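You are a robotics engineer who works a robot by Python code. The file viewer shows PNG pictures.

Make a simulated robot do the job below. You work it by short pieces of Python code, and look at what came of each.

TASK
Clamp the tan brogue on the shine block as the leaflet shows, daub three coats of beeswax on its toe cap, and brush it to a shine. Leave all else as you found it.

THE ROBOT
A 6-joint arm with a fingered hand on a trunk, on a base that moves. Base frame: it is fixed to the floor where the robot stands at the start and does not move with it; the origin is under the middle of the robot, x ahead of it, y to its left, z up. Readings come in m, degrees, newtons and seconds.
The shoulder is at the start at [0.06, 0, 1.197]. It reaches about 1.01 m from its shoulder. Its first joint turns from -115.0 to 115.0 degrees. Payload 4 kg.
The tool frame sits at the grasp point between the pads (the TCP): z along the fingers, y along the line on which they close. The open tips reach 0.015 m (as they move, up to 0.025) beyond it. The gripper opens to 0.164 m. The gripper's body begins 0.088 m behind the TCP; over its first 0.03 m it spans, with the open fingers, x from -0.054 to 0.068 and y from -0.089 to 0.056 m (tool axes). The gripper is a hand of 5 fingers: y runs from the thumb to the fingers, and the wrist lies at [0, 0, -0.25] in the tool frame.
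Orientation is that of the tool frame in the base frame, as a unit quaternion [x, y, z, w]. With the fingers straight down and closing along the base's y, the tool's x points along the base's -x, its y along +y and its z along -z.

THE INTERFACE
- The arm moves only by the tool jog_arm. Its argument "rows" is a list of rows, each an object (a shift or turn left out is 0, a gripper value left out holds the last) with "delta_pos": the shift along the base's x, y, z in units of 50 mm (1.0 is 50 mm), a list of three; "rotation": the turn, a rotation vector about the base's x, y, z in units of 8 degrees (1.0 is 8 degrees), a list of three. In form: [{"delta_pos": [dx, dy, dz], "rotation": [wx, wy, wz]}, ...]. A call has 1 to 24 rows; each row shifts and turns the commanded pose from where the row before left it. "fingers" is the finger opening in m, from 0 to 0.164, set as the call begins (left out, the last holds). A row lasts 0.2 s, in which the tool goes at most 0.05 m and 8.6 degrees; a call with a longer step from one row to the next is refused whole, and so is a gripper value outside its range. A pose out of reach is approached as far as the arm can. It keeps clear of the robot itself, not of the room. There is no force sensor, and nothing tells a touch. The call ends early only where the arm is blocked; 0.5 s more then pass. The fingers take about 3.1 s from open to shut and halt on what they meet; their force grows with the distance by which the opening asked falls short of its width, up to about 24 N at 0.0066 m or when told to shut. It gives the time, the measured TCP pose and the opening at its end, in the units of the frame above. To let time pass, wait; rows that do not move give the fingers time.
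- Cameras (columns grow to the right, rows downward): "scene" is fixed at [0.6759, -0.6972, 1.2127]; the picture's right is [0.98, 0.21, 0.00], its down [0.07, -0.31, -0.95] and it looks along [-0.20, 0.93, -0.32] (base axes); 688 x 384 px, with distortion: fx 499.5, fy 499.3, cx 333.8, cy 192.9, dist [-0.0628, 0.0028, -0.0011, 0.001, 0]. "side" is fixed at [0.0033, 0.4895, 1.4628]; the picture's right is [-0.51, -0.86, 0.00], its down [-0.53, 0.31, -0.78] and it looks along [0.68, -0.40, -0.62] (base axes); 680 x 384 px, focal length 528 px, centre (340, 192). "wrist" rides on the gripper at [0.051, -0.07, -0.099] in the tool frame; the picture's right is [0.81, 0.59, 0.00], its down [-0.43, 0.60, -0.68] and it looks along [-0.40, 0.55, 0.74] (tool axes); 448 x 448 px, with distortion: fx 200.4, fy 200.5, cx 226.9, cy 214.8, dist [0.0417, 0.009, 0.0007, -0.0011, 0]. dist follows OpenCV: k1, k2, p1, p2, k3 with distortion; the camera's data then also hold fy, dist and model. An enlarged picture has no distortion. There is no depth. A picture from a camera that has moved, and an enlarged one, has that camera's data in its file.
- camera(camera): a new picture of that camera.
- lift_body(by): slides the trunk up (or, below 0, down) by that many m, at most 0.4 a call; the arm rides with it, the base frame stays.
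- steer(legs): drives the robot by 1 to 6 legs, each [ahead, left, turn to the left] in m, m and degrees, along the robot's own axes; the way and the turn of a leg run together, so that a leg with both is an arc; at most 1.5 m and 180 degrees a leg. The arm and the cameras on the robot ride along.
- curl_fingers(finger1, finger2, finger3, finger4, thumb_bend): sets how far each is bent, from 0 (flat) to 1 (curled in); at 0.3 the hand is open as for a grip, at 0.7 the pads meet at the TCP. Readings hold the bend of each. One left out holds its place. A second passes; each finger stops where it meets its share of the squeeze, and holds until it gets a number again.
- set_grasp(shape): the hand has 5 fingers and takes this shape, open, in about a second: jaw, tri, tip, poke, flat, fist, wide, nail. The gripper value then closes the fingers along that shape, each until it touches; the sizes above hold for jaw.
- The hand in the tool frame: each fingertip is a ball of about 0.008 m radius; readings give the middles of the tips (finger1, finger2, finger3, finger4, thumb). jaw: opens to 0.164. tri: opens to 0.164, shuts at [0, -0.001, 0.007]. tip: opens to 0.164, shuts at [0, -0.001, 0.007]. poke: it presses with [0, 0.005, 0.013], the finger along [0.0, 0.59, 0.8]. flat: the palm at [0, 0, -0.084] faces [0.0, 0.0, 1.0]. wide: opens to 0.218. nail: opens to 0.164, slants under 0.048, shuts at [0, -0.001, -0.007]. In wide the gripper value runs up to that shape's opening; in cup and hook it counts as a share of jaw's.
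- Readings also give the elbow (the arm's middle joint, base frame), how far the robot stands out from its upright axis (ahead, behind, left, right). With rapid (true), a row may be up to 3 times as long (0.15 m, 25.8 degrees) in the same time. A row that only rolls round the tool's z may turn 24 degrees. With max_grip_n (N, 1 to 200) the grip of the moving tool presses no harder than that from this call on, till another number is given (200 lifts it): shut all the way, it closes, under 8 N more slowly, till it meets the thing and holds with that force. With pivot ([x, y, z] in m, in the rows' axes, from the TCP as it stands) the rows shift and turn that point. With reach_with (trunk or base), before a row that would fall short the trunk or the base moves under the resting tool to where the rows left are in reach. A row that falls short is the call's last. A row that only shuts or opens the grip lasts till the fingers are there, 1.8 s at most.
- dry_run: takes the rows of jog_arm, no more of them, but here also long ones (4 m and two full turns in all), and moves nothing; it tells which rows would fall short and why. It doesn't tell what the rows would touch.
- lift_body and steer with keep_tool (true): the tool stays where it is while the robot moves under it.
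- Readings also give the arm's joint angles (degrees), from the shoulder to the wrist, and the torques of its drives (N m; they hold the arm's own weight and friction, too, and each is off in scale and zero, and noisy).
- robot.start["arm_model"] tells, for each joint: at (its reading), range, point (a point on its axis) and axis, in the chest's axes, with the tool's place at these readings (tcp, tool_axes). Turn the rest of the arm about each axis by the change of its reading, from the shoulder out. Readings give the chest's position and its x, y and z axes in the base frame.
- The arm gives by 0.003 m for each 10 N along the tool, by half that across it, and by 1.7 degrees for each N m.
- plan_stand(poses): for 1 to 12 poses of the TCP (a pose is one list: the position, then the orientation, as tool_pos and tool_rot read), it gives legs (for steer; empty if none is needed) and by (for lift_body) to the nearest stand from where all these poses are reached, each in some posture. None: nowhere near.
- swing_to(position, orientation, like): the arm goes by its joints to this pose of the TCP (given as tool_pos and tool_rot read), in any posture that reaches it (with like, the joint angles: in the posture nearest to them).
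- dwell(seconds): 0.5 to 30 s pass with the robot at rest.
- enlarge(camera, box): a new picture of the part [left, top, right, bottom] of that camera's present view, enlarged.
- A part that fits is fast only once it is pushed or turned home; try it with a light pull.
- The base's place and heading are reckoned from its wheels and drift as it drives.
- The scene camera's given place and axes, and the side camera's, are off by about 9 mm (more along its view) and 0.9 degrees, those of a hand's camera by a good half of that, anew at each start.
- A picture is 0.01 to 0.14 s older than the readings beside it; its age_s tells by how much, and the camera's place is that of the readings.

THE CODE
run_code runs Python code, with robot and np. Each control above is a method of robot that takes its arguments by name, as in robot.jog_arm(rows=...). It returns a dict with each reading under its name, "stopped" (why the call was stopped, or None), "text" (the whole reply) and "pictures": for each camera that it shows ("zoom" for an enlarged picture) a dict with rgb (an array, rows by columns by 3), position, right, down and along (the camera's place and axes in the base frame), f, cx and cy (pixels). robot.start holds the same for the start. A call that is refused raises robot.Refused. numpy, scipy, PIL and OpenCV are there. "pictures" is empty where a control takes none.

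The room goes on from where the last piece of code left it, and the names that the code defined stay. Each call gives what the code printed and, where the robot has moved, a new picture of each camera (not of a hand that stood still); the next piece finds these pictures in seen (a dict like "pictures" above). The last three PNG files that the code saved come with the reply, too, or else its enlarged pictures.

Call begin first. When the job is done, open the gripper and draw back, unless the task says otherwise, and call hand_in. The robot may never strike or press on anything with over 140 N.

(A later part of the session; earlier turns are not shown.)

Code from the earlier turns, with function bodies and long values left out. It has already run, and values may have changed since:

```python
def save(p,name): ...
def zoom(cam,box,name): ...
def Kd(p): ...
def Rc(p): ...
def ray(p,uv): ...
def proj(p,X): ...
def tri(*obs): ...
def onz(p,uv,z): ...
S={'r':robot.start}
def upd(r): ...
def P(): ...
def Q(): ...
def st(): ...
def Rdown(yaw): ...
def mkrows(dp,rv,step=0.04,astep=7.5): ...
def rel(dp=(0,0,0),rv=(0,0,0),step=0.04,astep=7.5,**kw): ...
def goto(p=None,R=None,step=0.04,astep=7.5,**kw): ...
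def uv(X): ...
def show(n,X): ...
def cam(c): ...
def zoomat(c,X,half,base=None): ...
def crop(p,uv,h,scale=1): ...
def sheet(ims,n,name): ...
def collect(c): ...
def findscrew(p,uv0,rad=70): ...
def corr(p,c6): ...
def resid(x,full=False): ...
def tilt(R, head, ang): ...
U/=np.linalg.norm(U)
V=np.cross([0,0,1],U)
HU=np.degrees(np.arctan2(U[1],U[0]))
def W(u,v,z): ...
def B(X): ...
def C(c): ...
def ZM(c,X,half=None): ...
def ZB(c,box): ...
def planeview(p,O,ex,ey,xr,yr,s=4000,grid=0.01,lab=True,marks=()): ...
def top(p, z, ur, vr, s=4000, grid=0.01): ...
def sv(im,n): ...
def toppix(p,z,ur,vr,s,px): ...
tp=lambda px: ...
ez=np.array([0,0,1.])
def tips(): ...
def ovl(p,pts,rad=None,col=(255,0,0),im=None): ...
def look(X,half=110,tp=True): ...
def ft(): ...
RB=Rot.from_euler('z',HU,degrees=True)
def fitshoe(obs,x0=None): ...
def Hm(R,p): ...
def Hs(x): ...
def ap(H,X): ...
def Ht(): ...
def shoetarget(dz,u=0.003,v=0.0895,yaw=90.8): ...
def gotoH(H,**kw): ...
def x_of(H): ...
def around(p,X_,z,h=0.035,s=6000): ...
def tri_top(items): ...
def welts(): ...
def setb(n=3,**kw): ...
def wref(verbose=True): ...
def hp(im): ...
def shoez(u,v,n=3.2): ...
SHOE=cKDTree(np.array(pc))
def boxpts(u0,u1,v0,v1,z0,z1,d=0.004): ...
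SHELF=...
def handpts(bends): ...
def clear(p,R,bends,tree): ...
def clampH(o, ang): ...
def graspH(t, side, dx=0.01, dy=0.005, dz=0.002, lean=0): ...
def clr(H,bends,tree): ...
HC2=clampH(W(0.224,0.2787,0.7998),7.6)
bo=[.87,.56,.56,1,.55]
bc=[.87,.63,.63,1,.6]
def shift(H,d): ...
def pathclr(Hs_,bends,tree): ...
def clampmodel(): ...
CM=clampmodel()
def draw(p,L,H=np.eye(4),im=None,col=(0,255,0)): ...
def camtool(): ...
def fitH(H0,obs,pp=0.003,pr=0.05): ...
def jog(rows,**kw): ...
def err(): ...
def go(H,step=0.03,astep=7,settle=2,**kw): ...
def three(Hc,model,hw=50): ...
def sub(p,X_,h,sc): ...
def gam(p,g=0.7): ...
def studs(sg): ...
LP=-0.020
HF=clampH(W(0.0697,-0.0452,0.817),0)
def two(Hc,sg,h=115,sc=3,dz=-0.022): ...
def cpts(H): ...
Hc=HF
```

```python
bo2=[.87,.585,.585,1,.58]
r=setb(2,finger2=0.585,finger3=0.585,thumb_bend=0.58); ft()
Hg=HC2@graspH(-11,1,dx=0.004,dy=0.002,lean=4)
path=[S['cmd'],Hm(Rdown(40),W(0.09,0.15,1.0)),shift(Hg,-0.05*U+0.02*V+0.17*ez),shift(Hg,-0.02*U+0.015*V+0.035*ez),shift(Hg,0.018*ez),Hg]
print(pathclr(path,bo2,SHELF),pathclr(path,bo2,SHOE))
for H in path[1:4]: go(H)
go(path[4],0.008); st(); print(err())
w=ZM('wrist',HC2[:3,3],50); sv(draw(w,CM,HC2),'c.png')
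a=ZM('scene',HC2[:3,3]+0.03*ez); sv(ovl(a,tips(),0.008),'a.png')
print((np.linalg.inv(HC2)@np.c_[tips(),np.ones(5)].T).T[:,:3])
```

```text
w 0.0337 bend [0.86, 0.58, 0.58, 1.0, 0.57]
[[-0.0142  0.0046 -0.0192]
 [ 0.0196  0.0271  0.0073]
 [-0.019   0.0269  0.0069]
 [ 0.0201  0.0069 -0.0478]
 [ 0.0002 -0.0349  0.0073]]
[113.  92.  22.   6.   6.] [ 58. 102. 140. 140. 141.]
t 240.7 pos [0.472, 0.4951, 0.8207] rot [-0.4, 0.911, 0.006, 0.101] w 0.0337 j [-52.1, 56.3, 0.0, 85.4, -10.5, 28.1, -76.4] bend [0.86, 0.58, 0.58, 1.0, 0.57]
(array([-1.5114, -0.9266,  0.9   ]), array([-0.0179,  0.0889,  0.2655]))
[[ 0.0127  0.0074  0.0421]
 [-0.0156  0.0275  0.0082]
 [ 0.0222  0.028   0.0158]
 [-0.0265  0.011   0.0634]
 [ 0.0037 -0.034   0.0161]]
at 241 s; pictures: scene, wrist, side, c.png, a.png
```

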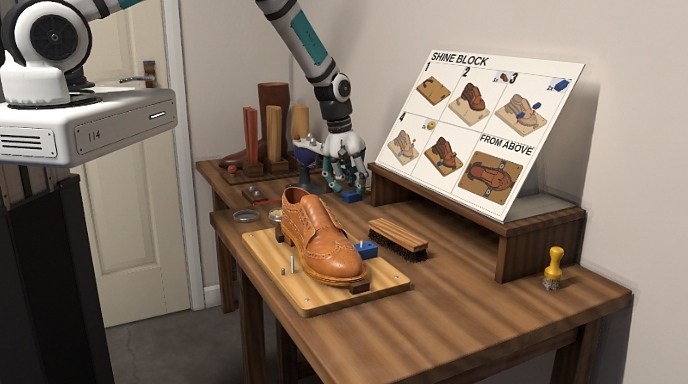

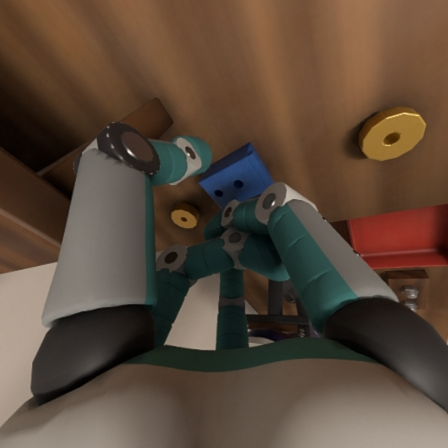

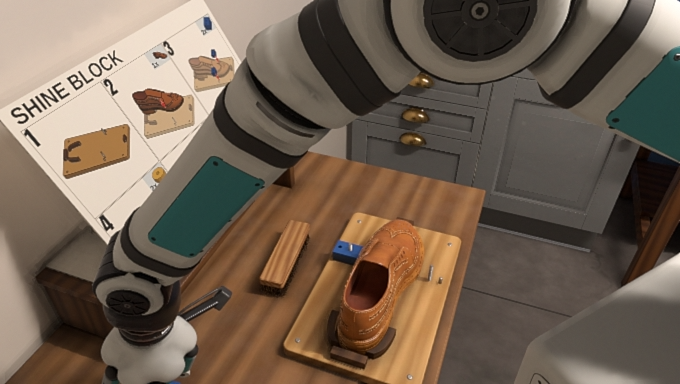

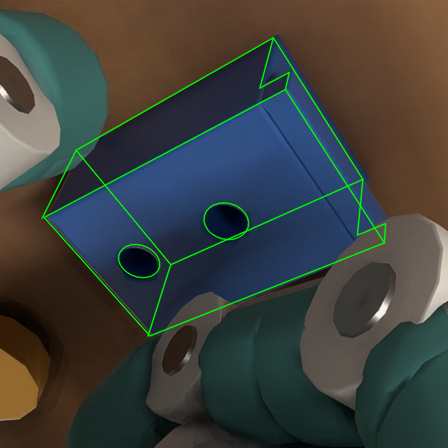

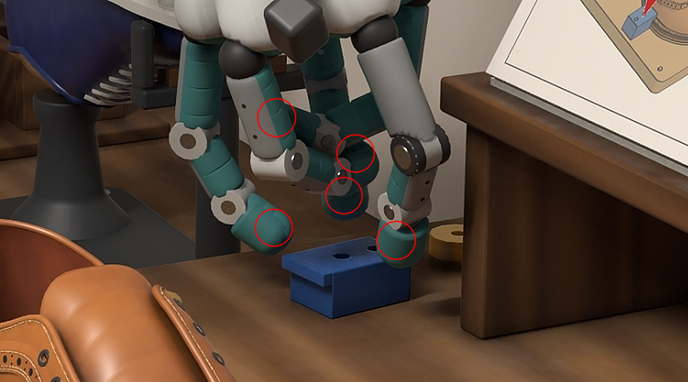

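```python
go(shift(Hg,0.001*U),0.004)
r=setb(3,finger2=0.61,finger3=0.61,thumb_bend=0.61); ft()
r=setb(3,finger2=0.72,finger3=0.72,thumb_bend=0.72); ft()
GC=np.linalg.inv(S['cmd'])@HC2
go(shift(S['cmd'],0.012*ez-0.004*U+0.003*V),0.004); go(shift(S['cmd'],0.02*ez-0.04*U+0.005*V),0.01); ft()
Hc=S['cmd']@GC
w=ZM('wrist',Hc[:3,3],50); a=ZM('scene',Hc[:3,3]); sv(draw(a,CM,Hc),'a.png'); sv(draw(w,CM,Hc),'c.png')
```

```text
w 0.0274 bend [0.86, 0.61, 0.61, 1.0, 0.61]
[[-0.0142  0.0046 -0.0192]
 [ 0.0158  0.0228  0.0065]
 [-0.016   0.0217  0.0071]
 [ 0.0201  0.0069 -0.0478]
 [ 0.0002 -0.0262  0.0073]]
w 0.0273 bend [0.86, 0.6, 0.6, 1.0, 0.7]
[[-0.0142  0.0046 -0.0192]
 [ 0.0145  0.0222  0.012 ]
 [-0.0143  0.0214  0.0118]
 [ 0.0201  0.0069 -0.0478]
 [ 0.0003 -0.0204  0.0119]]
w 0.0265 bend [0.86, 0.59, 0.59, 1.0, 0.7]
[[-0.0142  0.0046 -0.0192]
 [ 0.0139  0.0217  0.0122]
 [-0.0142  0.022   0.0122]
 [ 0.0201  0.0069 -0.0478]
 [-0.0005 -0.0209  0.0123]]
at 248 s; pictures: scene, wrist, side, a.png, c.png
```

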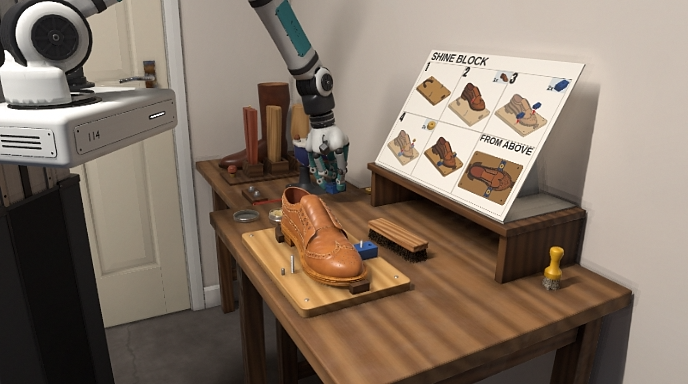

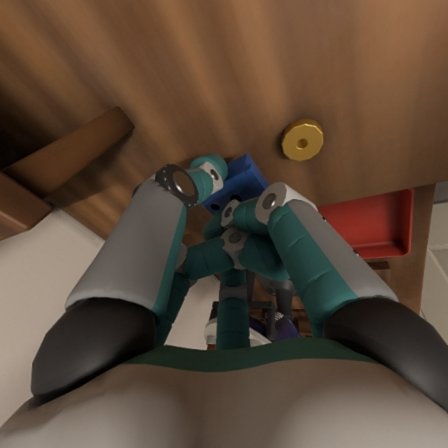

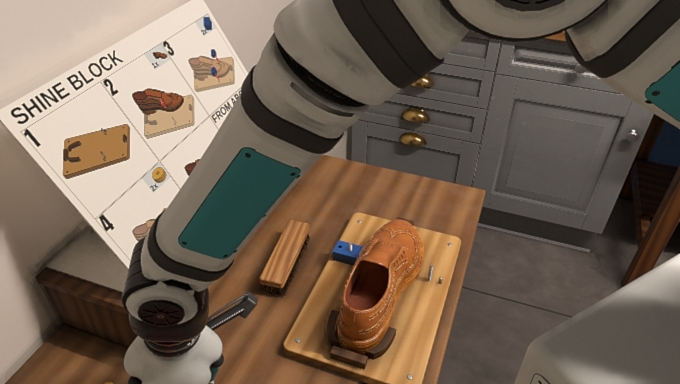

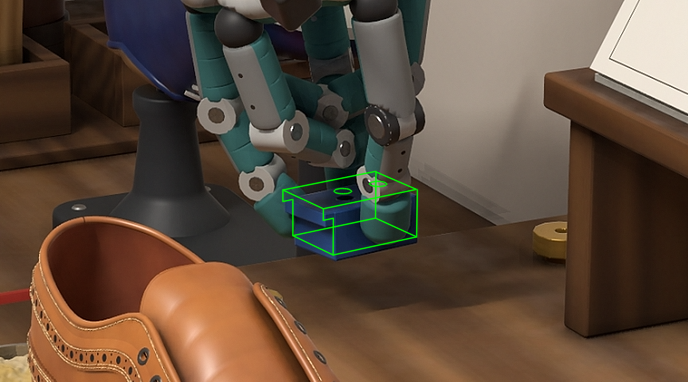

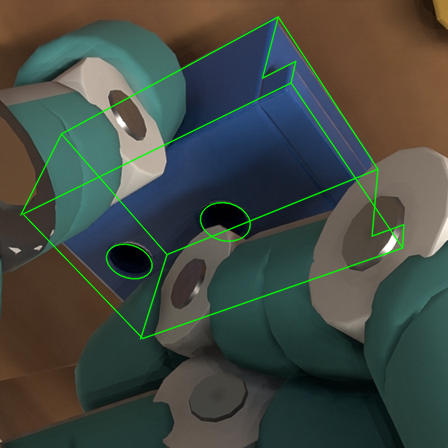

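```python
HC2b=clampH(W(0.148,0.197,0.8008),0)
Hp=HC2b@np.linalg.inv(GC)
path=[S['cmd'],shift(Hp,0.03*ez),Hp]; print(pathclr(path,bo2,SHELF),pathclr(path,bo2,SHOE))
go(path[1],0.015); go(shift(Hp,0.006*ez),0.006); go(Hp,0.002); print(err())
r=setb(3,finger2=0.56,finger3=0.56,thumb_bend=0.55); ft()
HC2b=clampH(W(0.148,0.197,0.7998),0)
go(shift(S['cmd'],0.018*ez),0.006)
Hg=HC2b@graspH(7,1)
go(shift(Hg,0.016*ez),0.005,4); print(err(), clr(Hg,bo,SHELF))
w=ZM('wrist',HC2b[:3,3],50); a=ZM('scene',HC2b[:3,3]); b=ZM('side',HC2b[:3,3])
sv(draw(a,CM,HC2b),'a.png'); sv(draw(b,CM,HC2b),'b.png'); sv(draw(w,CM,HC2b),'c.png')
```

```text
[34. 51.] [51. 36.]
(array([-0.743 , -0.3586,  3.    ]), array([-0.1887,  0.2952,  0.0325]))
w 0.0447 bend [0.86, 0.56, 0.56, 1.0, 0.53]
[[-0.0142  0.0046 -0.0192]
 [ 0.019   0.0272  0.0103]
 [-0.0189  0.0274  0.0106]
 [ 0.0201  0.0069 -0.0478]
 [-0.0004 -0.0474  0.0086]]
(array([-0.2141, -0.6495,  2.1   ]), array([-0.2828,  0.0408,  0.1999])) [69. 89. 35. 18. 62. 15. 83. 70.]
at 259 s; pictures: scene, wrist, side, a.png, b.png, c.png
```

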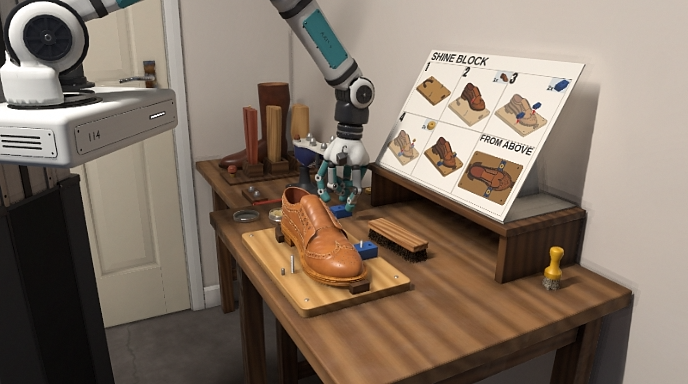

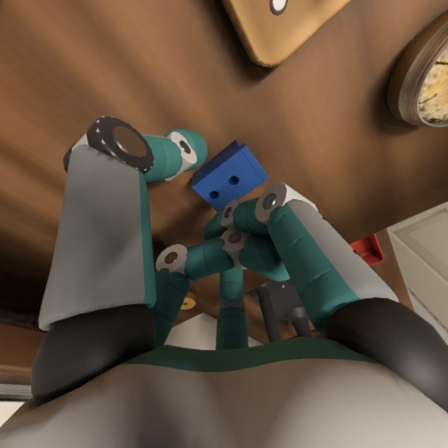

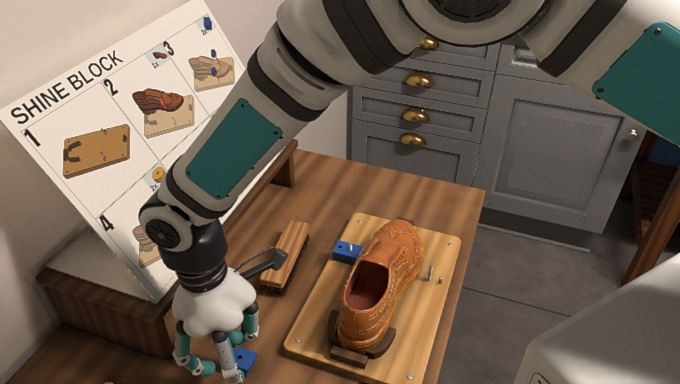

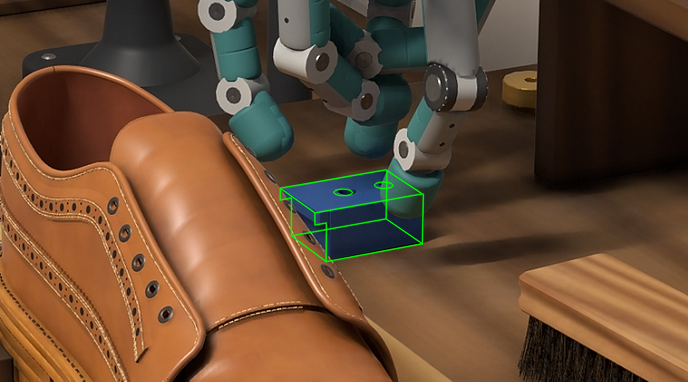

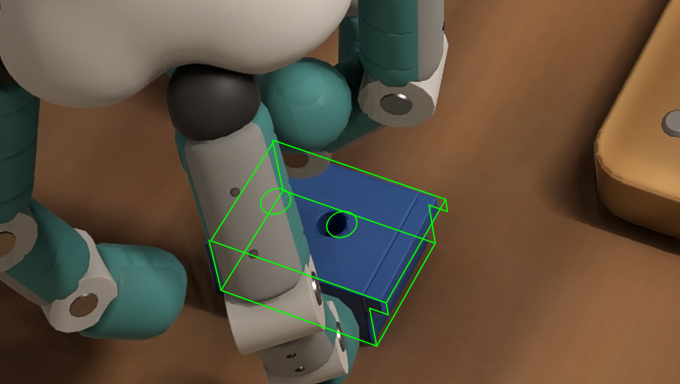

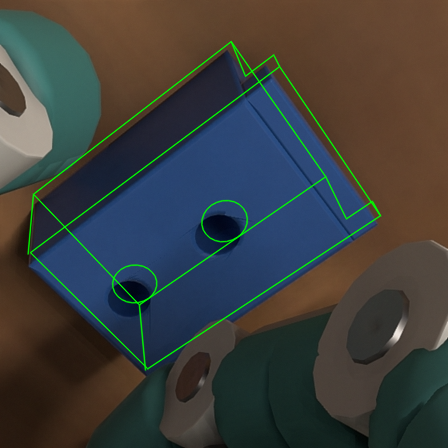

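```python
S['cmd']=shift(S['cmd'],-0.0005*U+0.001*ez)
HC2b=shift(HC2b,0.001*U); Hg=HC2b@graspH(7,1)
go(Hg,0.004); print(err())
r=setb(3,finger2=0.62,finger3=0.62,thumb_bend=0.585); ft()
r=setb(3,finger2=0.72,finger3=0.72,thumb_bend=0.72); ft()
GC=np.linalg.inv(S['cmd'])@HC2b
go(shift(S['cmd'],0.02*ez),0.005); go(shift(S['cmd'],0.13*ez-0.02*U),0.02); ft()
HN=clampH(W(-0.070,-0.0455,0.817),180)
Hup=shift(HN,0.14*ez-0.01*U)@np.linalg.inv(GC); Hov=shift(HN,0.042*ez)@np.linalg.inv(GC)
path=[S['cmd'],Hm(Rdown(40),W(0.02,0.08,0.97)),Hup,Hov]; print(pathclr(path,bc,SHOE),pathclr(path,bc,SHELF))
go(path[1],0.02,6); go(path[2],0.02,6); go(Hov,0.012); print(err()); st()
Hc=S['cmd']@GC; a2,b2=two(Hc,-1)
w=ZM('wrist',Hc[:3,3],50); sv(draw(w,CM,Hc),'c.png')
```

```text
(array([-1.2229,  0.1315, -0.1   ]), array([-0.2828,  0.0408,  0.1999]))
w 0.032 bend [0.86, 0.62, 0.62, 1.0, 0.58]
[[-0.0142  0.0046 -0.0192]
 [ 0.0155  0.0194  0.0078]
 [-0.014   0.0202  0.0076]
 [ 0.0201  0.0069 -0.0478]
 [-0.0004 -0.0326  0.0074]]
w 0.0301 bend [0.86, 0.62, 0.62, 1.0, 0.7]
[[-0.0142  0.0046 -0.0192]
 [ 0.0103  0.017   0.0111]
 [-0.0108  0.017   0.011 ]
 [ 0.0201  0.0069 -0.0478]
 [ 0.0005 -0.0244  0.0128]]
w 0.0301 bend [0.86, 0.62, 0.62, 1.0, 0.7]
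[[-0.0142  0.0046 -0.0192]
 [ 0.0108  0.018   0.0113]
 [-0.0108  0.017   0.011 ]
 [ 0.0201  0.0069 -0.0478]
 [ 0.0005 -0.0244  0.0128]]
[55. 46. 21.] [ 91. 198. 269.]
(array([-1.3185, -1.7139,  0.6   ]), array([-0.1099,  0.2203,  0.1759]))
t 277.3 pos [0.4435, 0.0431, 0.8616] rot [0.94, 0.336, 0.056, -0.019] w 0.0301 j [-3.9, 29.1, 0.0, 134.2, 19.9, 11.7, 35.2] bend [0.86, 0.62, 0.62, 1.0, 0.7]
at 277 s; pictures: scene, wrist, side, a.png, b.png, c.png
```

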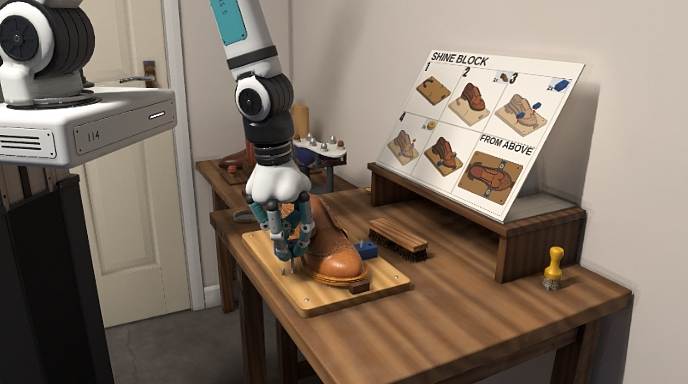

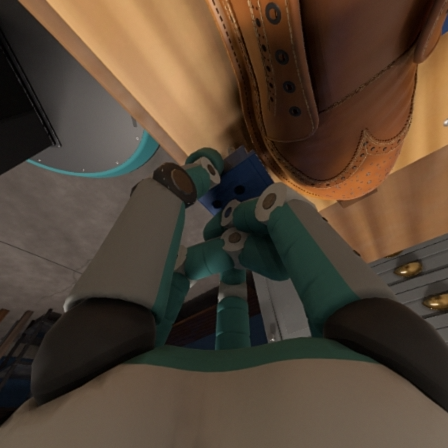

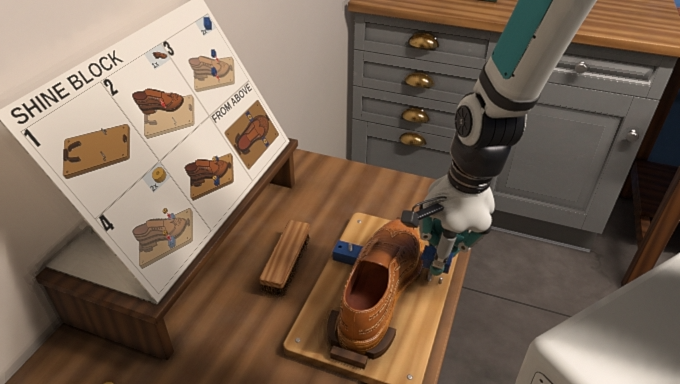

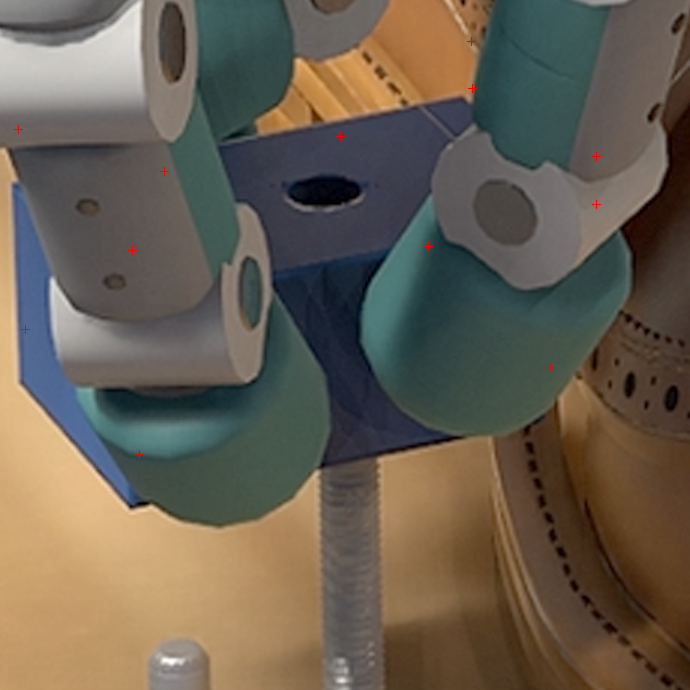

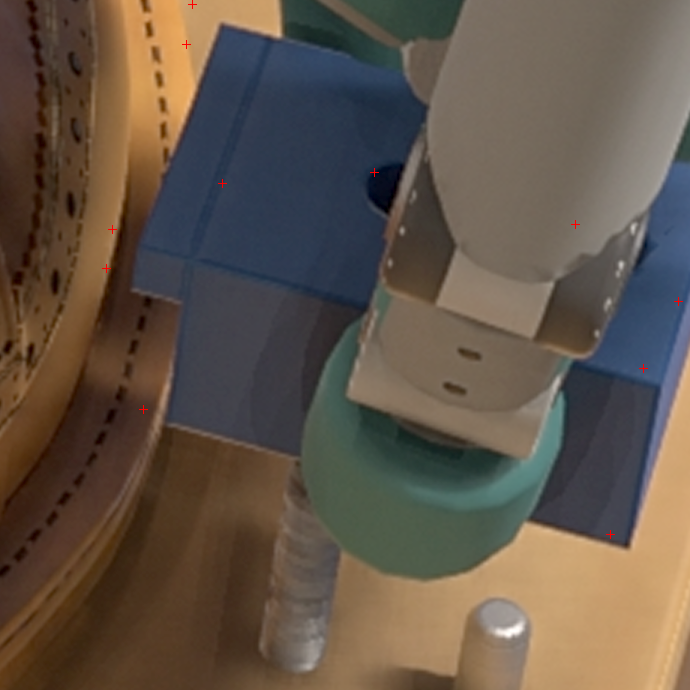

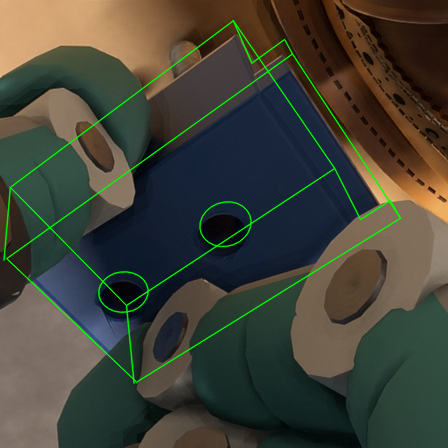

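```python
Hc=fitH(Hc,[(a2,(0,0,0),(324,191)),(a2,(.027,-.015,0),(13,185)),(a2,(.027,-.015,-.021),(21,381)),(a2,(.027,.015,-.021),(133,508)),(a2,(LP,-.015,0),(461,97)),(b2,(LP,.015,0),(223,24)),(b2,(LP,-.015,0),(139,249)),(b2,(-.015,-.015,-.021),(170,425)),(b2,(.027,-.015,0),(660,384)),(b2,(.027,-.015,-.021),(628,547))],pp=0.01)
GC=np.linalg.inv(S['cmd'])@Hc
X_,e=tri((a2,(178,651)),(b2,(502,618))); print('pin top',B(X_),e)
for p,px in((a2,(352,560)),(b2,(297,620))):
    print([proj(p,W(-0.07,-0.0455,z))[0].round() for z in (0.80,0.81,0.82)])
```

```text
res mm [ 0.8 -0.1 -0.3 -0.1 -0.3  0.3 -0.3  0.1  0.3 -0.2 -0.5 -0.3 -0.2 -0.2
 -0.2 -0.1  0.4  0.3  0.4  0.3]
pose [-0.0721 -0.0482  0.8549] rpy [  0.5747  -0.0005 179.7821]
pin top [-0.088  -0.0452  0.8081] [0.0, 0.0]
[array([353., 689.]), array([351., 597.]), array([349., 504.])]
[array([299., 623.]), array([311., 550.]), array([324., 475.])]
at 277 s; pictures: none, as the robot has not moved
```

```python
HN=clampH(W(-0.0696,-0.0453,0.817),180)
go(shift(HN,0.0368*ez)@np.linalg.inv(GC),0.001,1); print(err())
Hc=S['cmd']@GC; a2,b2=two(Hc,-1)
```

```text
(array([-0.1619, -2.457 ,  0.8257]), array([ 0.2854, -0.1225,  0.0167]))
at 279 s; pictures: scene, wrist, side, a.png, b.png
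```

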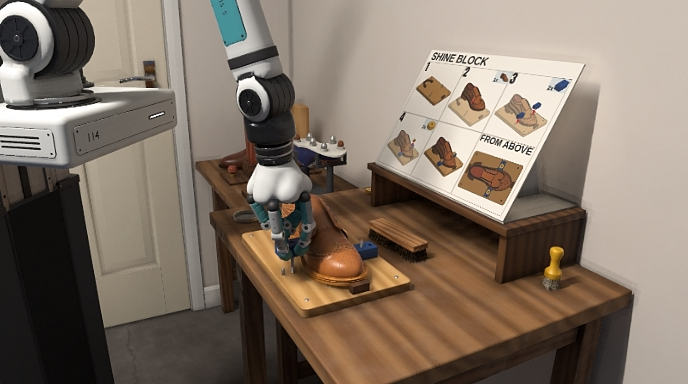

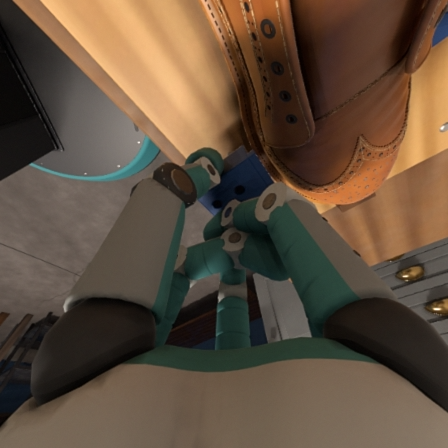

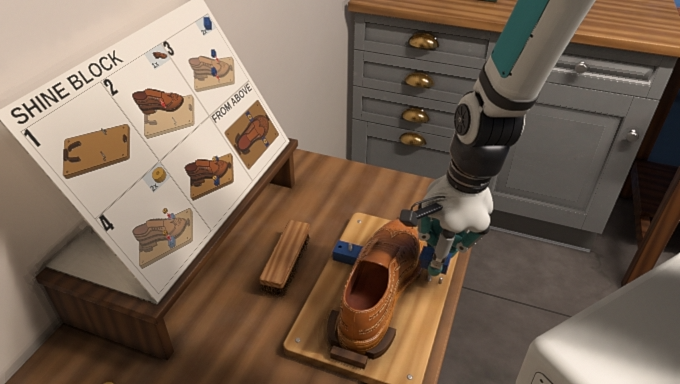

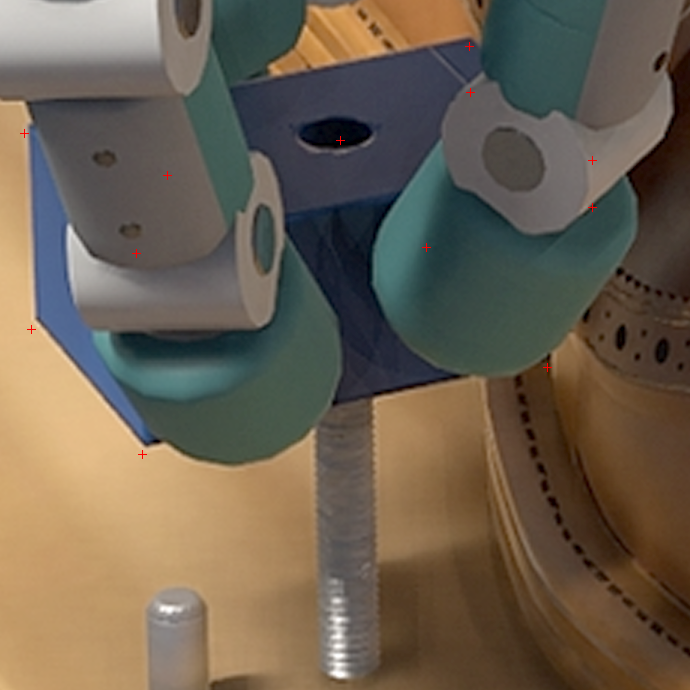

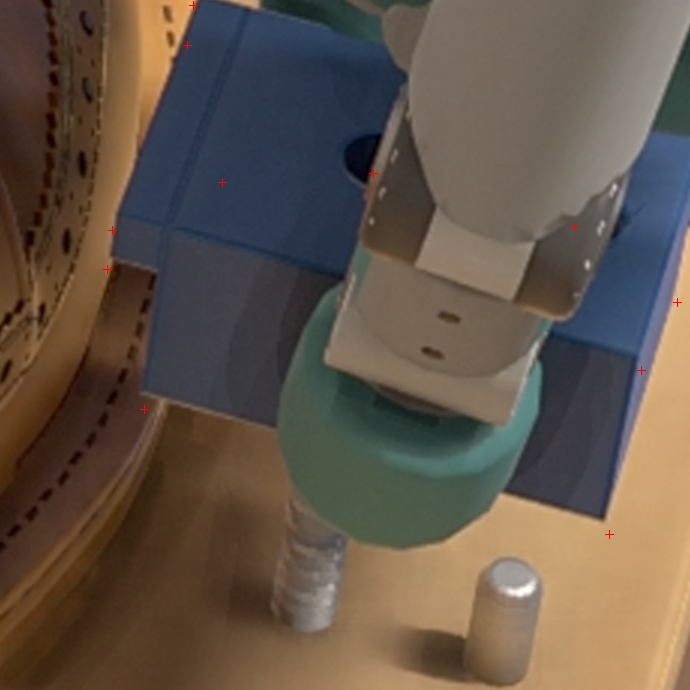

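```python
Hc=fitH(Hc,[(a2,(0,0,0),(336,134)),(a2,(.027,-.015,0),(30,125)),(a2,(.027,-.015,-.021),(37,318)),(a2,(.027,.015,-.021),(147,446)),(a2,(LP,-.015,0),(469,39)),(b2,(LP,-.015,0),(119,215)),(b2,(-.015,-.015,-.021),(143,391)),(b2,(.027,-.015,0),(638,356)),(b2,(.027,-.015,-.021),(604,519))],pp=0.01)
d=HN[:3,3]-Hc[:3,3]; d[2]=0; print(d)
GC=np.linalg.inv(S['cmd'])@Hc
go(shift(S['cmd'],d-0.002*ez),0.001); go(shift(S['cmd'],-0.010*ez),0.001); print(err()); ft(); print(S['r']['joint torques'])
Hc=S['cmd']@GC; print(B(Hc[:3,3])); a2,b2=two(Hc,-1)
```

```text
res mm [ 0.7 -0.3 -0.3  0.1 -0.2  0.3 -0.2  0.   0.4 -0.3 -0.4 -0.2  0.1  0.1
  0.3  0.1  0.4  0.2]
pose [-0.0695 -0.046   0.855 ] rpy [ -0.0333   0.4405 179.6811]
[-0.0005  0.0005  0.    ]
(array([-0.173 , -1.6236,  1.4257]), array([ 0.1707, -0.0826,  0.118 ]))
w 0.0299 bend [0.86, 0.62, 0.62, 1.0, 0.7]
[[-0.0142  0.0046 -0.0192]
 [ 0.0108  0.018   0.0113]
 [-0.0108  0.017   0.011 ]
 [ 0.0201  0.0069 -0.0478]
 [ 0.0005 -0.0244  0.0128]]
[0.03, -17.12, 0.58, -4.29, -0.01, 0.05, -0.15]
[-0.0696 -0.0453  0.843 ]
at 282 s; pictures: scene, wrist, side, a.png, b.png
```

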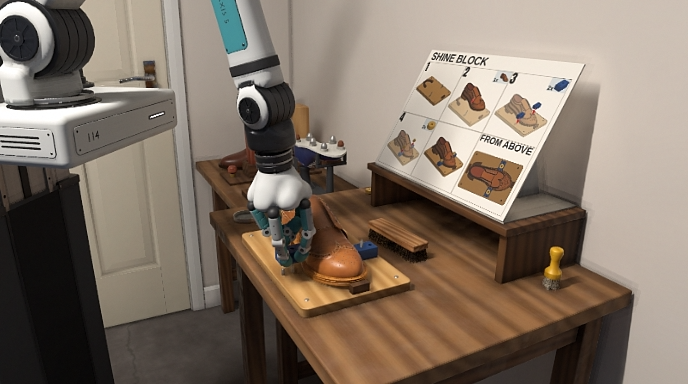

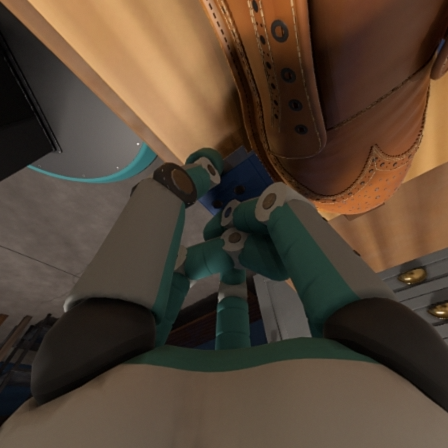

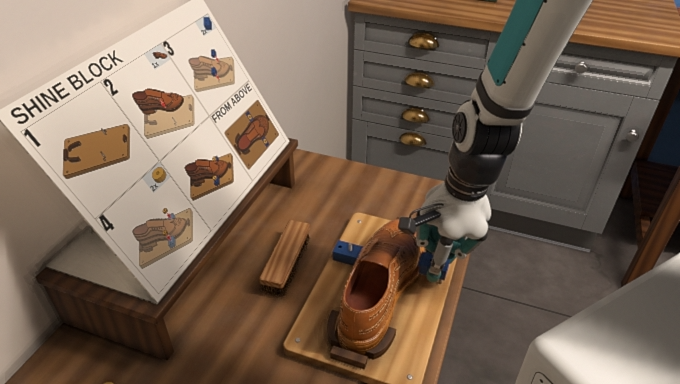

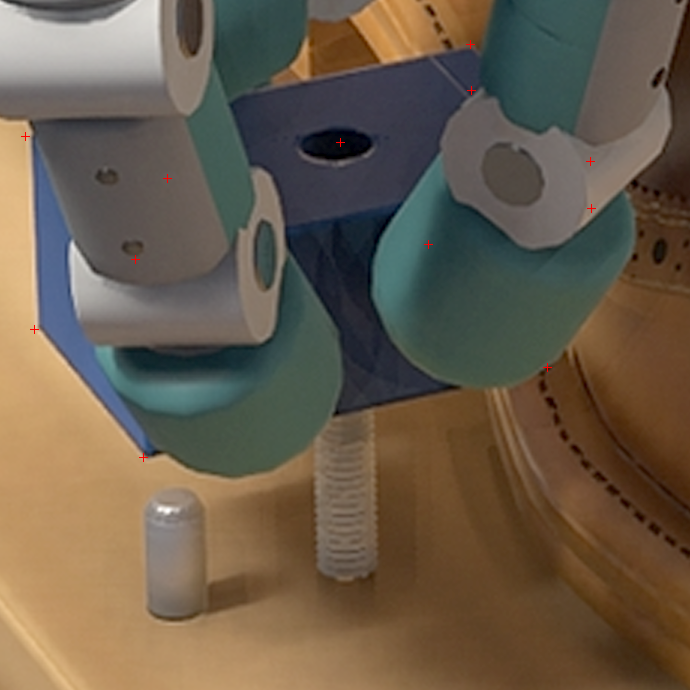

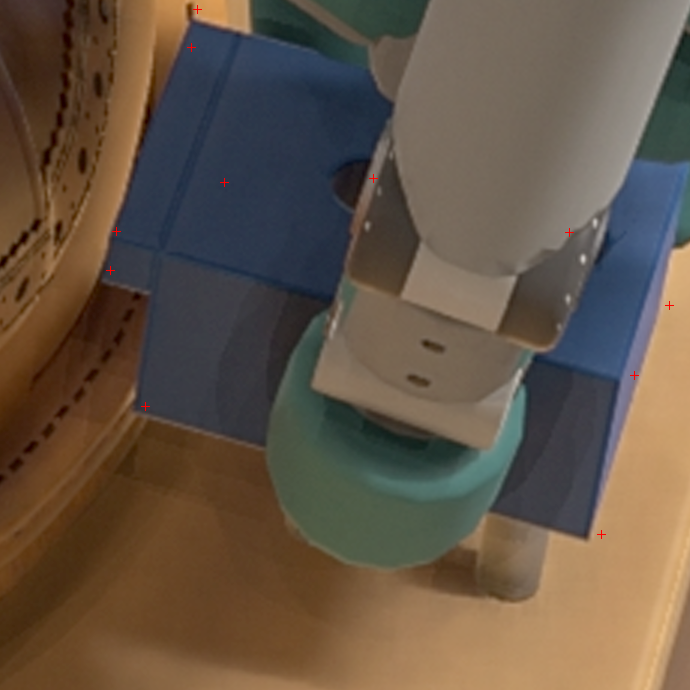

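```python
go(shift(S['cmd'],-0.0005*U-0.0005*V-0.011*ez),0.0015); print(err(),S['r']['joint torques'])
go(shift(S['cmd'],-0.008*ez),0.001); print(err()); ft(); print(S['r']['joint torques'])
Hc=S['cmd']@GC; print(B(Hc[:3,3])); a2,b2=two(Hc,-1,dz=-0.012)
```

```text
(array([-1.0367, -1.6896, -0.0743]), array([ 0.2854, -0.1225,  0.0167])) [-0.36, -17.43, 0.65, -3.25, 0.0, 0.03, -0.1]
(array([-0.4196, -0.7735, -0.1743]), array([ 0.1309, -0.1973,  0.1537]))
w 0.0296 bend [0.86, 0.62, 0.62, 1.0, 0.7]
[[-0.0142  0.0046 -0.0192]
 [ 0.0108  0.018   0.0113]
 [-0.0116  0.0187  0.0115]
 [ 0.0201  0.0069 -0.0478]
 [ 0.0005 -0.0244  0.0128]]
[-0.21, -17.35, 0.79, -3.88, -0.1, 0.04, -0.08]
[-0.0701 -0.0458  0.824 ]
at 287 s; pictures: scene, wrist, side, a.png, b.png
```

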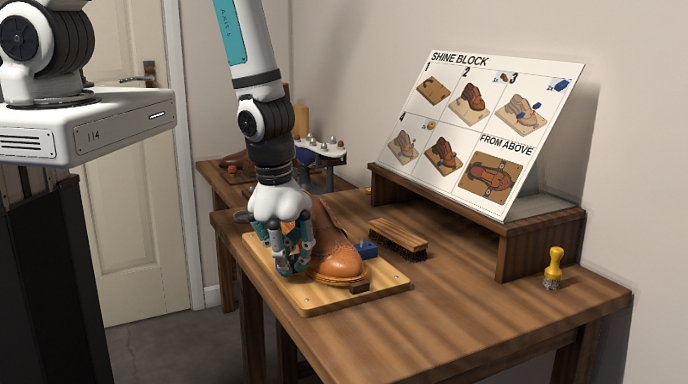

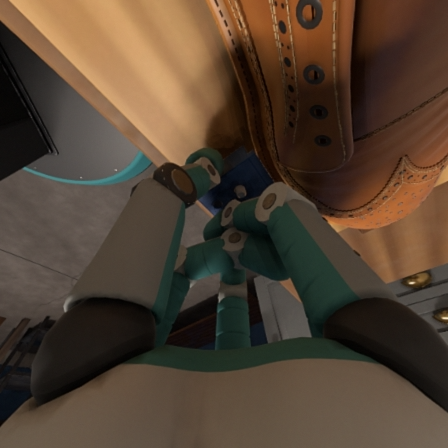

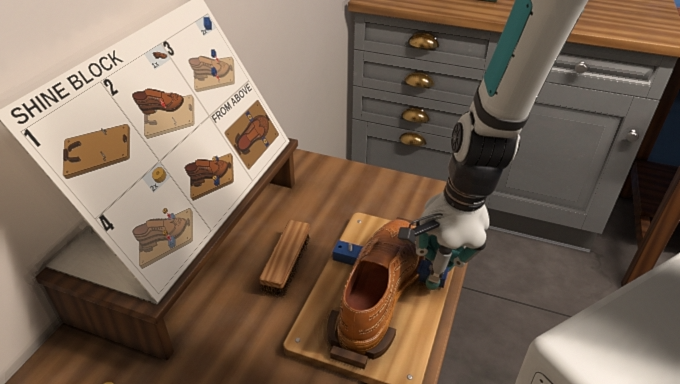

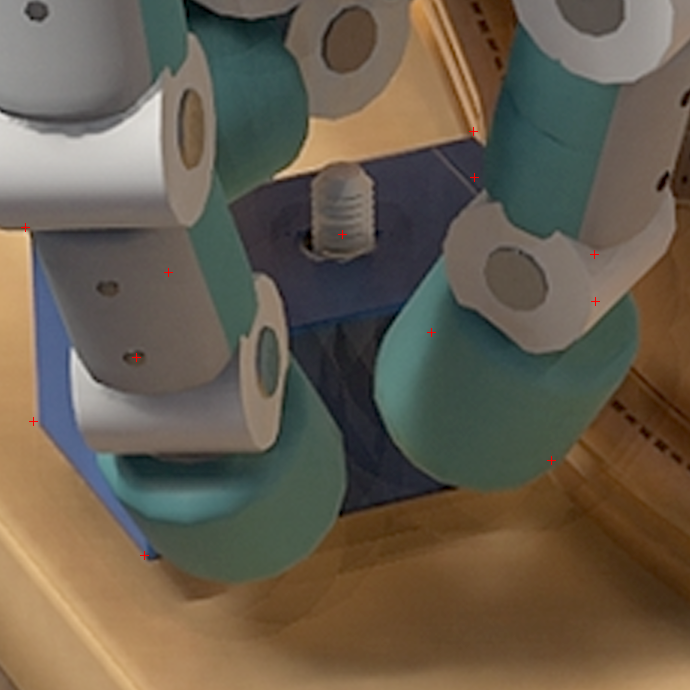

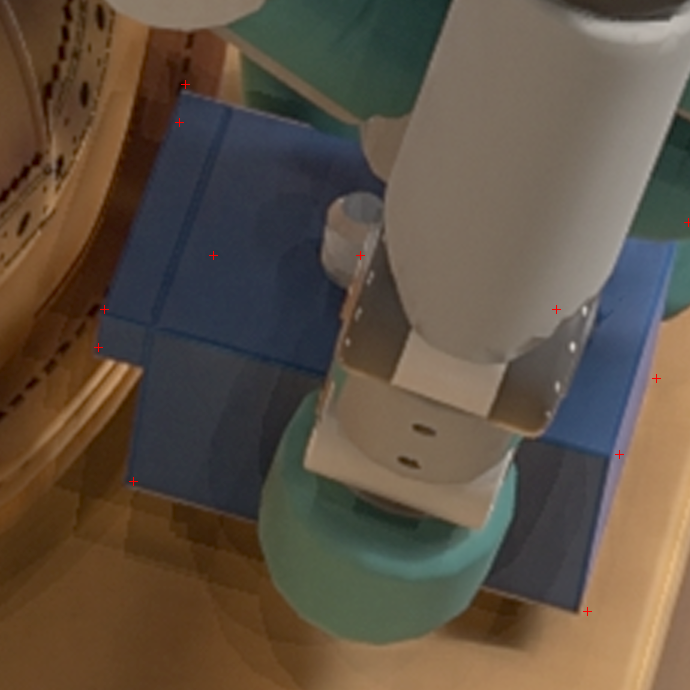

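```python
go(shift(S['cmd'],-0.0095*ez),0.0012); print(err()); ft(); print(S['r']['joint torques'])
r=setb(3,finger2=0.595,finger3=0.595,thumb_bend=0.57); ft()
go(shift(S['cmd'],0.03*ez-0.003*U),0.005); go(shift(S['cmd'],0.11*ez-0.005*U),0.02)
a2,b2=two(HN,-1,dz=-0.005)
```

```text
(array([-1.749 , -0.9807,  1.6257]), array([ 0.1309, -0.1973,  0.1537]))
w 0.0298 bend [0.86, 0.62, 0.62, 1.0, 0.7]
[[-0.0142  0.0046 -0.0192]
 [ 0.0108  0.0171  0.0118]
 [-0.0108  0.0169  0.0111]
 [ 0.0201  0.0069 -0.0478]
 [ 0.0005 -0.0244  0.0128]]
[0.82, -14.45, 1.09, -2.51, -0.1, -0.17, -0.14]
w 0.0461 bend [0.86, 0.6, 0.61, 1.0, 0.54]
[[-0.0142  0.0046 -0.0192]
 [ 0.0145  0.0221  0.0098]
 [-0.0096  0.0216  0.0102]
 [ 0.0201  0.0069 -0.0478]
 [-0.0003 -0.0477  0.0099]]
at 295 s; pictures: scene, wrist, side, a.png, b.png
```

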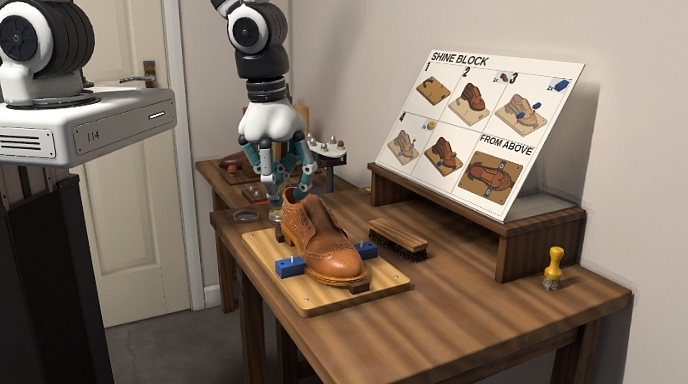

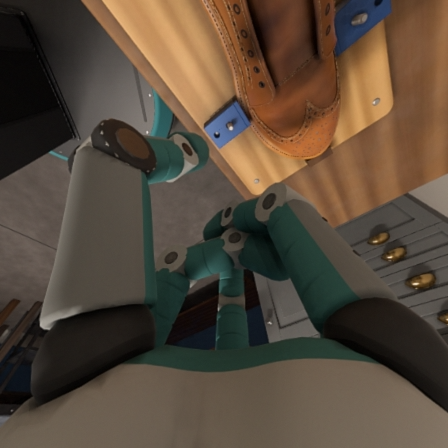

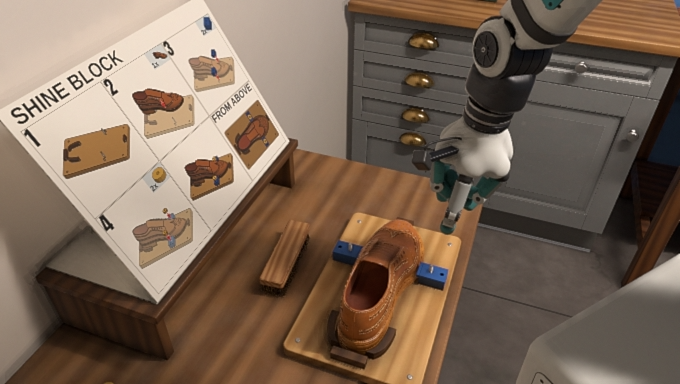

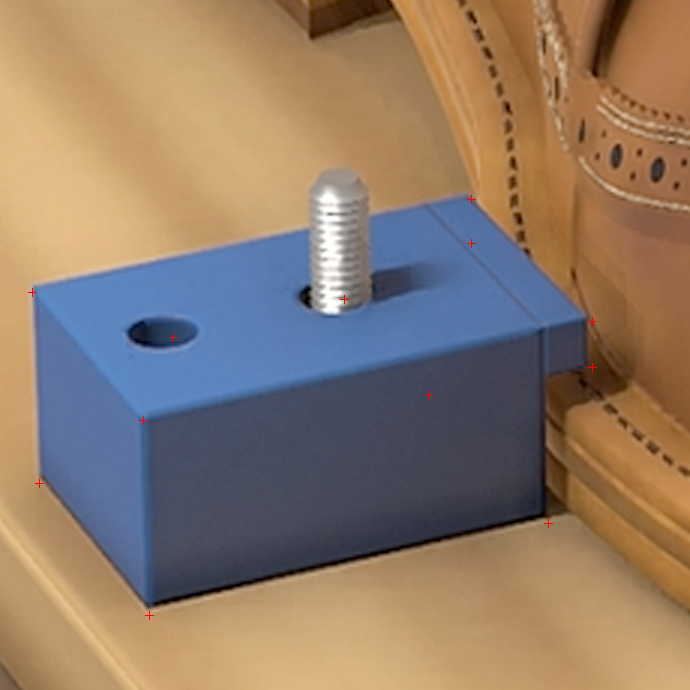

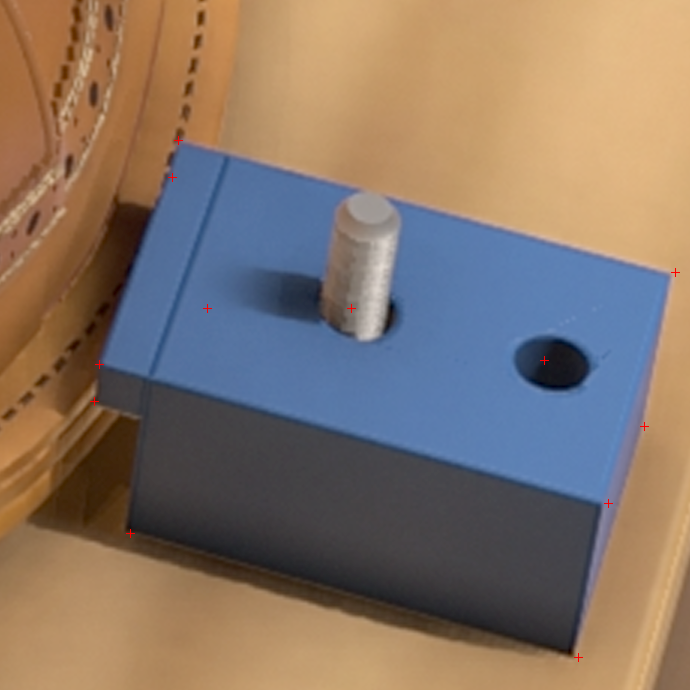

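```python
bn=[.87,.64,.64,1,.66]
for sg in (1,-1):
    print('stud',sg)
    for yaw in range(-180,180,12):
        c=clear(W(sg*0.07,-0.0453,0.8385),Rdown(HU+yaw),bn,SHOE)
        print(yaw,c[:7].round(),'OK' if c[:7].min()>-1 else '')
```

```text
stud 1
-180 [ 16.  -7. -10.  25.  29.  42. 105.] 
-168 [ 13.  -3. -10.  25.  29.  42. 106.] 
-156 [ 11.   3. -10.  21.  28.  42. 105.] 
-144 [ 10.   8. -10.  14.  27.  42. 103.] 
-132 [  9.  13. -10.   9.  25.  42.  99.] 
-120 [  9.  17. -10.   5.  22.  42.  94.] 
-108 [ 9. 21. -7.  3. 19. 42. 87.] 
-96 [10. 25. -3.  3. 16. 42. 80.] 
-84 [11. 27.  3.  4. 12. 42. 72.] OK
-72 [13. 30.  8.  6.  7. 42. 64.] OK
-60 [15. 31. 13.  9. -0. 42. 52.] OK
-48 [17. 32. 17. 14. -6. 42. 38.] 
-36 [ 20.  33.  21.  18. -10.  42.  27.] 
-24 [21. 32. 25. 22. -9. 42. 23.] 
-12 [ 19.  31.  27.  24. -10.  42.  25.] 
0 [ 13.  30.  30.  25. -10.  42.  29.] 
12 [  7.  27.  31.  25. -10.  42.  37.] 
24 [ 2. 24. 32. 25. -8. 42. 47.] 
36 [-0. 20. 33. 24. -5. 42. 56.] 
48 [-0. 16. 32. 21. -1. 42. 62.] OK
60 [ 1. 12. 31. 19.  4. 42. 68.] OK
72 [ 4.  6. 30. 18.  9. 42. 72.] OK
84 [ 7. -2. 27. 18. 13. 42. 77.] 
96 [11. -9. 24. 19. 16. 42. 81.] 
108 [ 14. -10.  20.  20.  20.  42.  86.] 
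120 [ 17. -10.  16.  21.  23.  42.  90.] 
132 [ 19. -10.  12.  23.  25.  42.  94.] 
144 [ 20. -10.   6.  24.  27.  42.  98.] 
156 [ 21. -10.  -2.  25.  28.  42. 101.] 
168 [ 18. -10.  -9.  25.  29.  42. 103.] 
stud -1
-180 [ 22.  30.  33.  21. -10.  46.  72.] 
-168 [ 21.  28.  34.  28. -10.  46.  68.] 
-156 [18. 25. 35. 28. -9. 46. 62.] 
-144 [15. 22. 34. 28. -6. 46. 54.] 
-132 [12. 18. 34. 28. -0. 46. 45.] OK
-120 [ 8. 14. 32. 28.  7. 46. 35.] OK
-108 [ 5.  9. 30. 26. 13. 46. 29.] OK
-96 [ 3.  4. 28. 25. 17. 46. 25.] OK
-84 [ 3. -2. 25. 23. 20. 46. 25.] 
-72 [ 4. -7. 22. 22. 23. 46. 32.] 
-60 [  8. -10.  18.  21.  26.  46.  44.] 
-48 [ 13. -10.  14.  21.  28.  46.  59.] 
-36 [ 20. -10.   9.  22.  30.  46.  71.] 
-24 [ 23. -10.   4.  24.  31.  46.  79.] 
-12 [ 23. -10.  -2.  26.  31.  46.  87.] 
0 [21. -8. -7. 28. 31. 46. 95.] 
12 [ 19.  -2. -10.  28.  30.  46. 101.] 
24 [ 17.   5. -10.  28.  29.  46. 105.] 
36 [ 15.  13. -10.  28.  28.  46. 108.] 
48 [ 13.  17. -10.  26.  26.  46. 109.] 
60 [ 12.  21. -10.  23.  24.  46. 108.] 
72 [ 11.  25.  -8.  19.  21.  46. 107.] 
84 [ 12.  28.  -2.  14.  17.  46. 105.] 
96 [ 12.  31.   5.  10.  14.  46. 102.] OK
108 [14. 33. 13.  7. 10. 46. 99.] OK
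120 [15. 34. 17.  6.  5. 46. 95.] OK
132 [17. 35. 21.  6.  0. 46. 91.] OK
144 [20. 34. 25.  7. -4. 46. 86.] 
156 [22. 34. 28. 11. -8. 46. 82.] 
168 [24. 32. 31. 15. -9. 46. 77.]
at 295 s; pictures: none, as the robot has not moved
```

```python
def setb(n=6,**kw):
    r=upd(robot.curl_fingers(**kw)); same=0
    for i in range(n):
        b0=np.array(r['fingertips']); r=upd(robot.dwell(seconds=0.5))
        same=same+1 if np.abs(np.array(r['fingertips'])-b0).max()<0.0012 else 0
        if same>=2: break
    return r
def circ(r,z,n=24): return np.array([[r*np.cos(t),r*np.sin(t),z] for t in np.linspace(0,2*np.pi,n+1)])
NM=[circ(0.013,0),circ(0.013,-0.009),circ(0.0033,0)]
N1=W(0.136,0.286,0.792); N2=W(0.2975,0.3037,0.792)
r=setb(finger2=0.585,finger3=0.585,thumb_bend=0.585); ft()
Rn=Rdown(HU-64)
go(Hm(Rn,W(0.0,0.1,0.99))); go(Hm(Rn,N1+0.15*ez)); go(Hm(Rn,N1+0.03*ez),0.015); print(err())
w=ZM('wrist',N1,45); sv(draw(w,NM,Hm(RB,N1)),'c.png')
b_=B(N1); sv(top(w,0.792,(b_[0]-0.025,b_[0]+0.025),(b_[1]-0.025,b_[1]+0.025),9000,0.005),'a.png')
print(np.array([B(t) for t in tips()]))
```

```text
w 0.0321 bend [0.86, 0.58, 0.58, 1.0, 0.58]
[[-0.0142  0.0046 -0.0192]
 [ 0.0192  0.0257  0.007 ]
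 [-0.019   0.027   0.0065]
 [ 0.0201  0.0069 -0.0478]
 [ 0.0001 -0.0323  0.0069]]
(array([ 0.1509, -0.3594, -0.2   ]), array([0.127 , 0.1007, 0.0942]))
[[0.1255 0.2752 0.841 ]
 [0.1647 0.271  0.8147]
 [0.131  0.253  0.8152]
 [0.1573 0.2882 0.8696]
 [0.122  0.3147 0.815 ]]
at 304 s; pictures: scene, wrist, side, c.png, a.png
```

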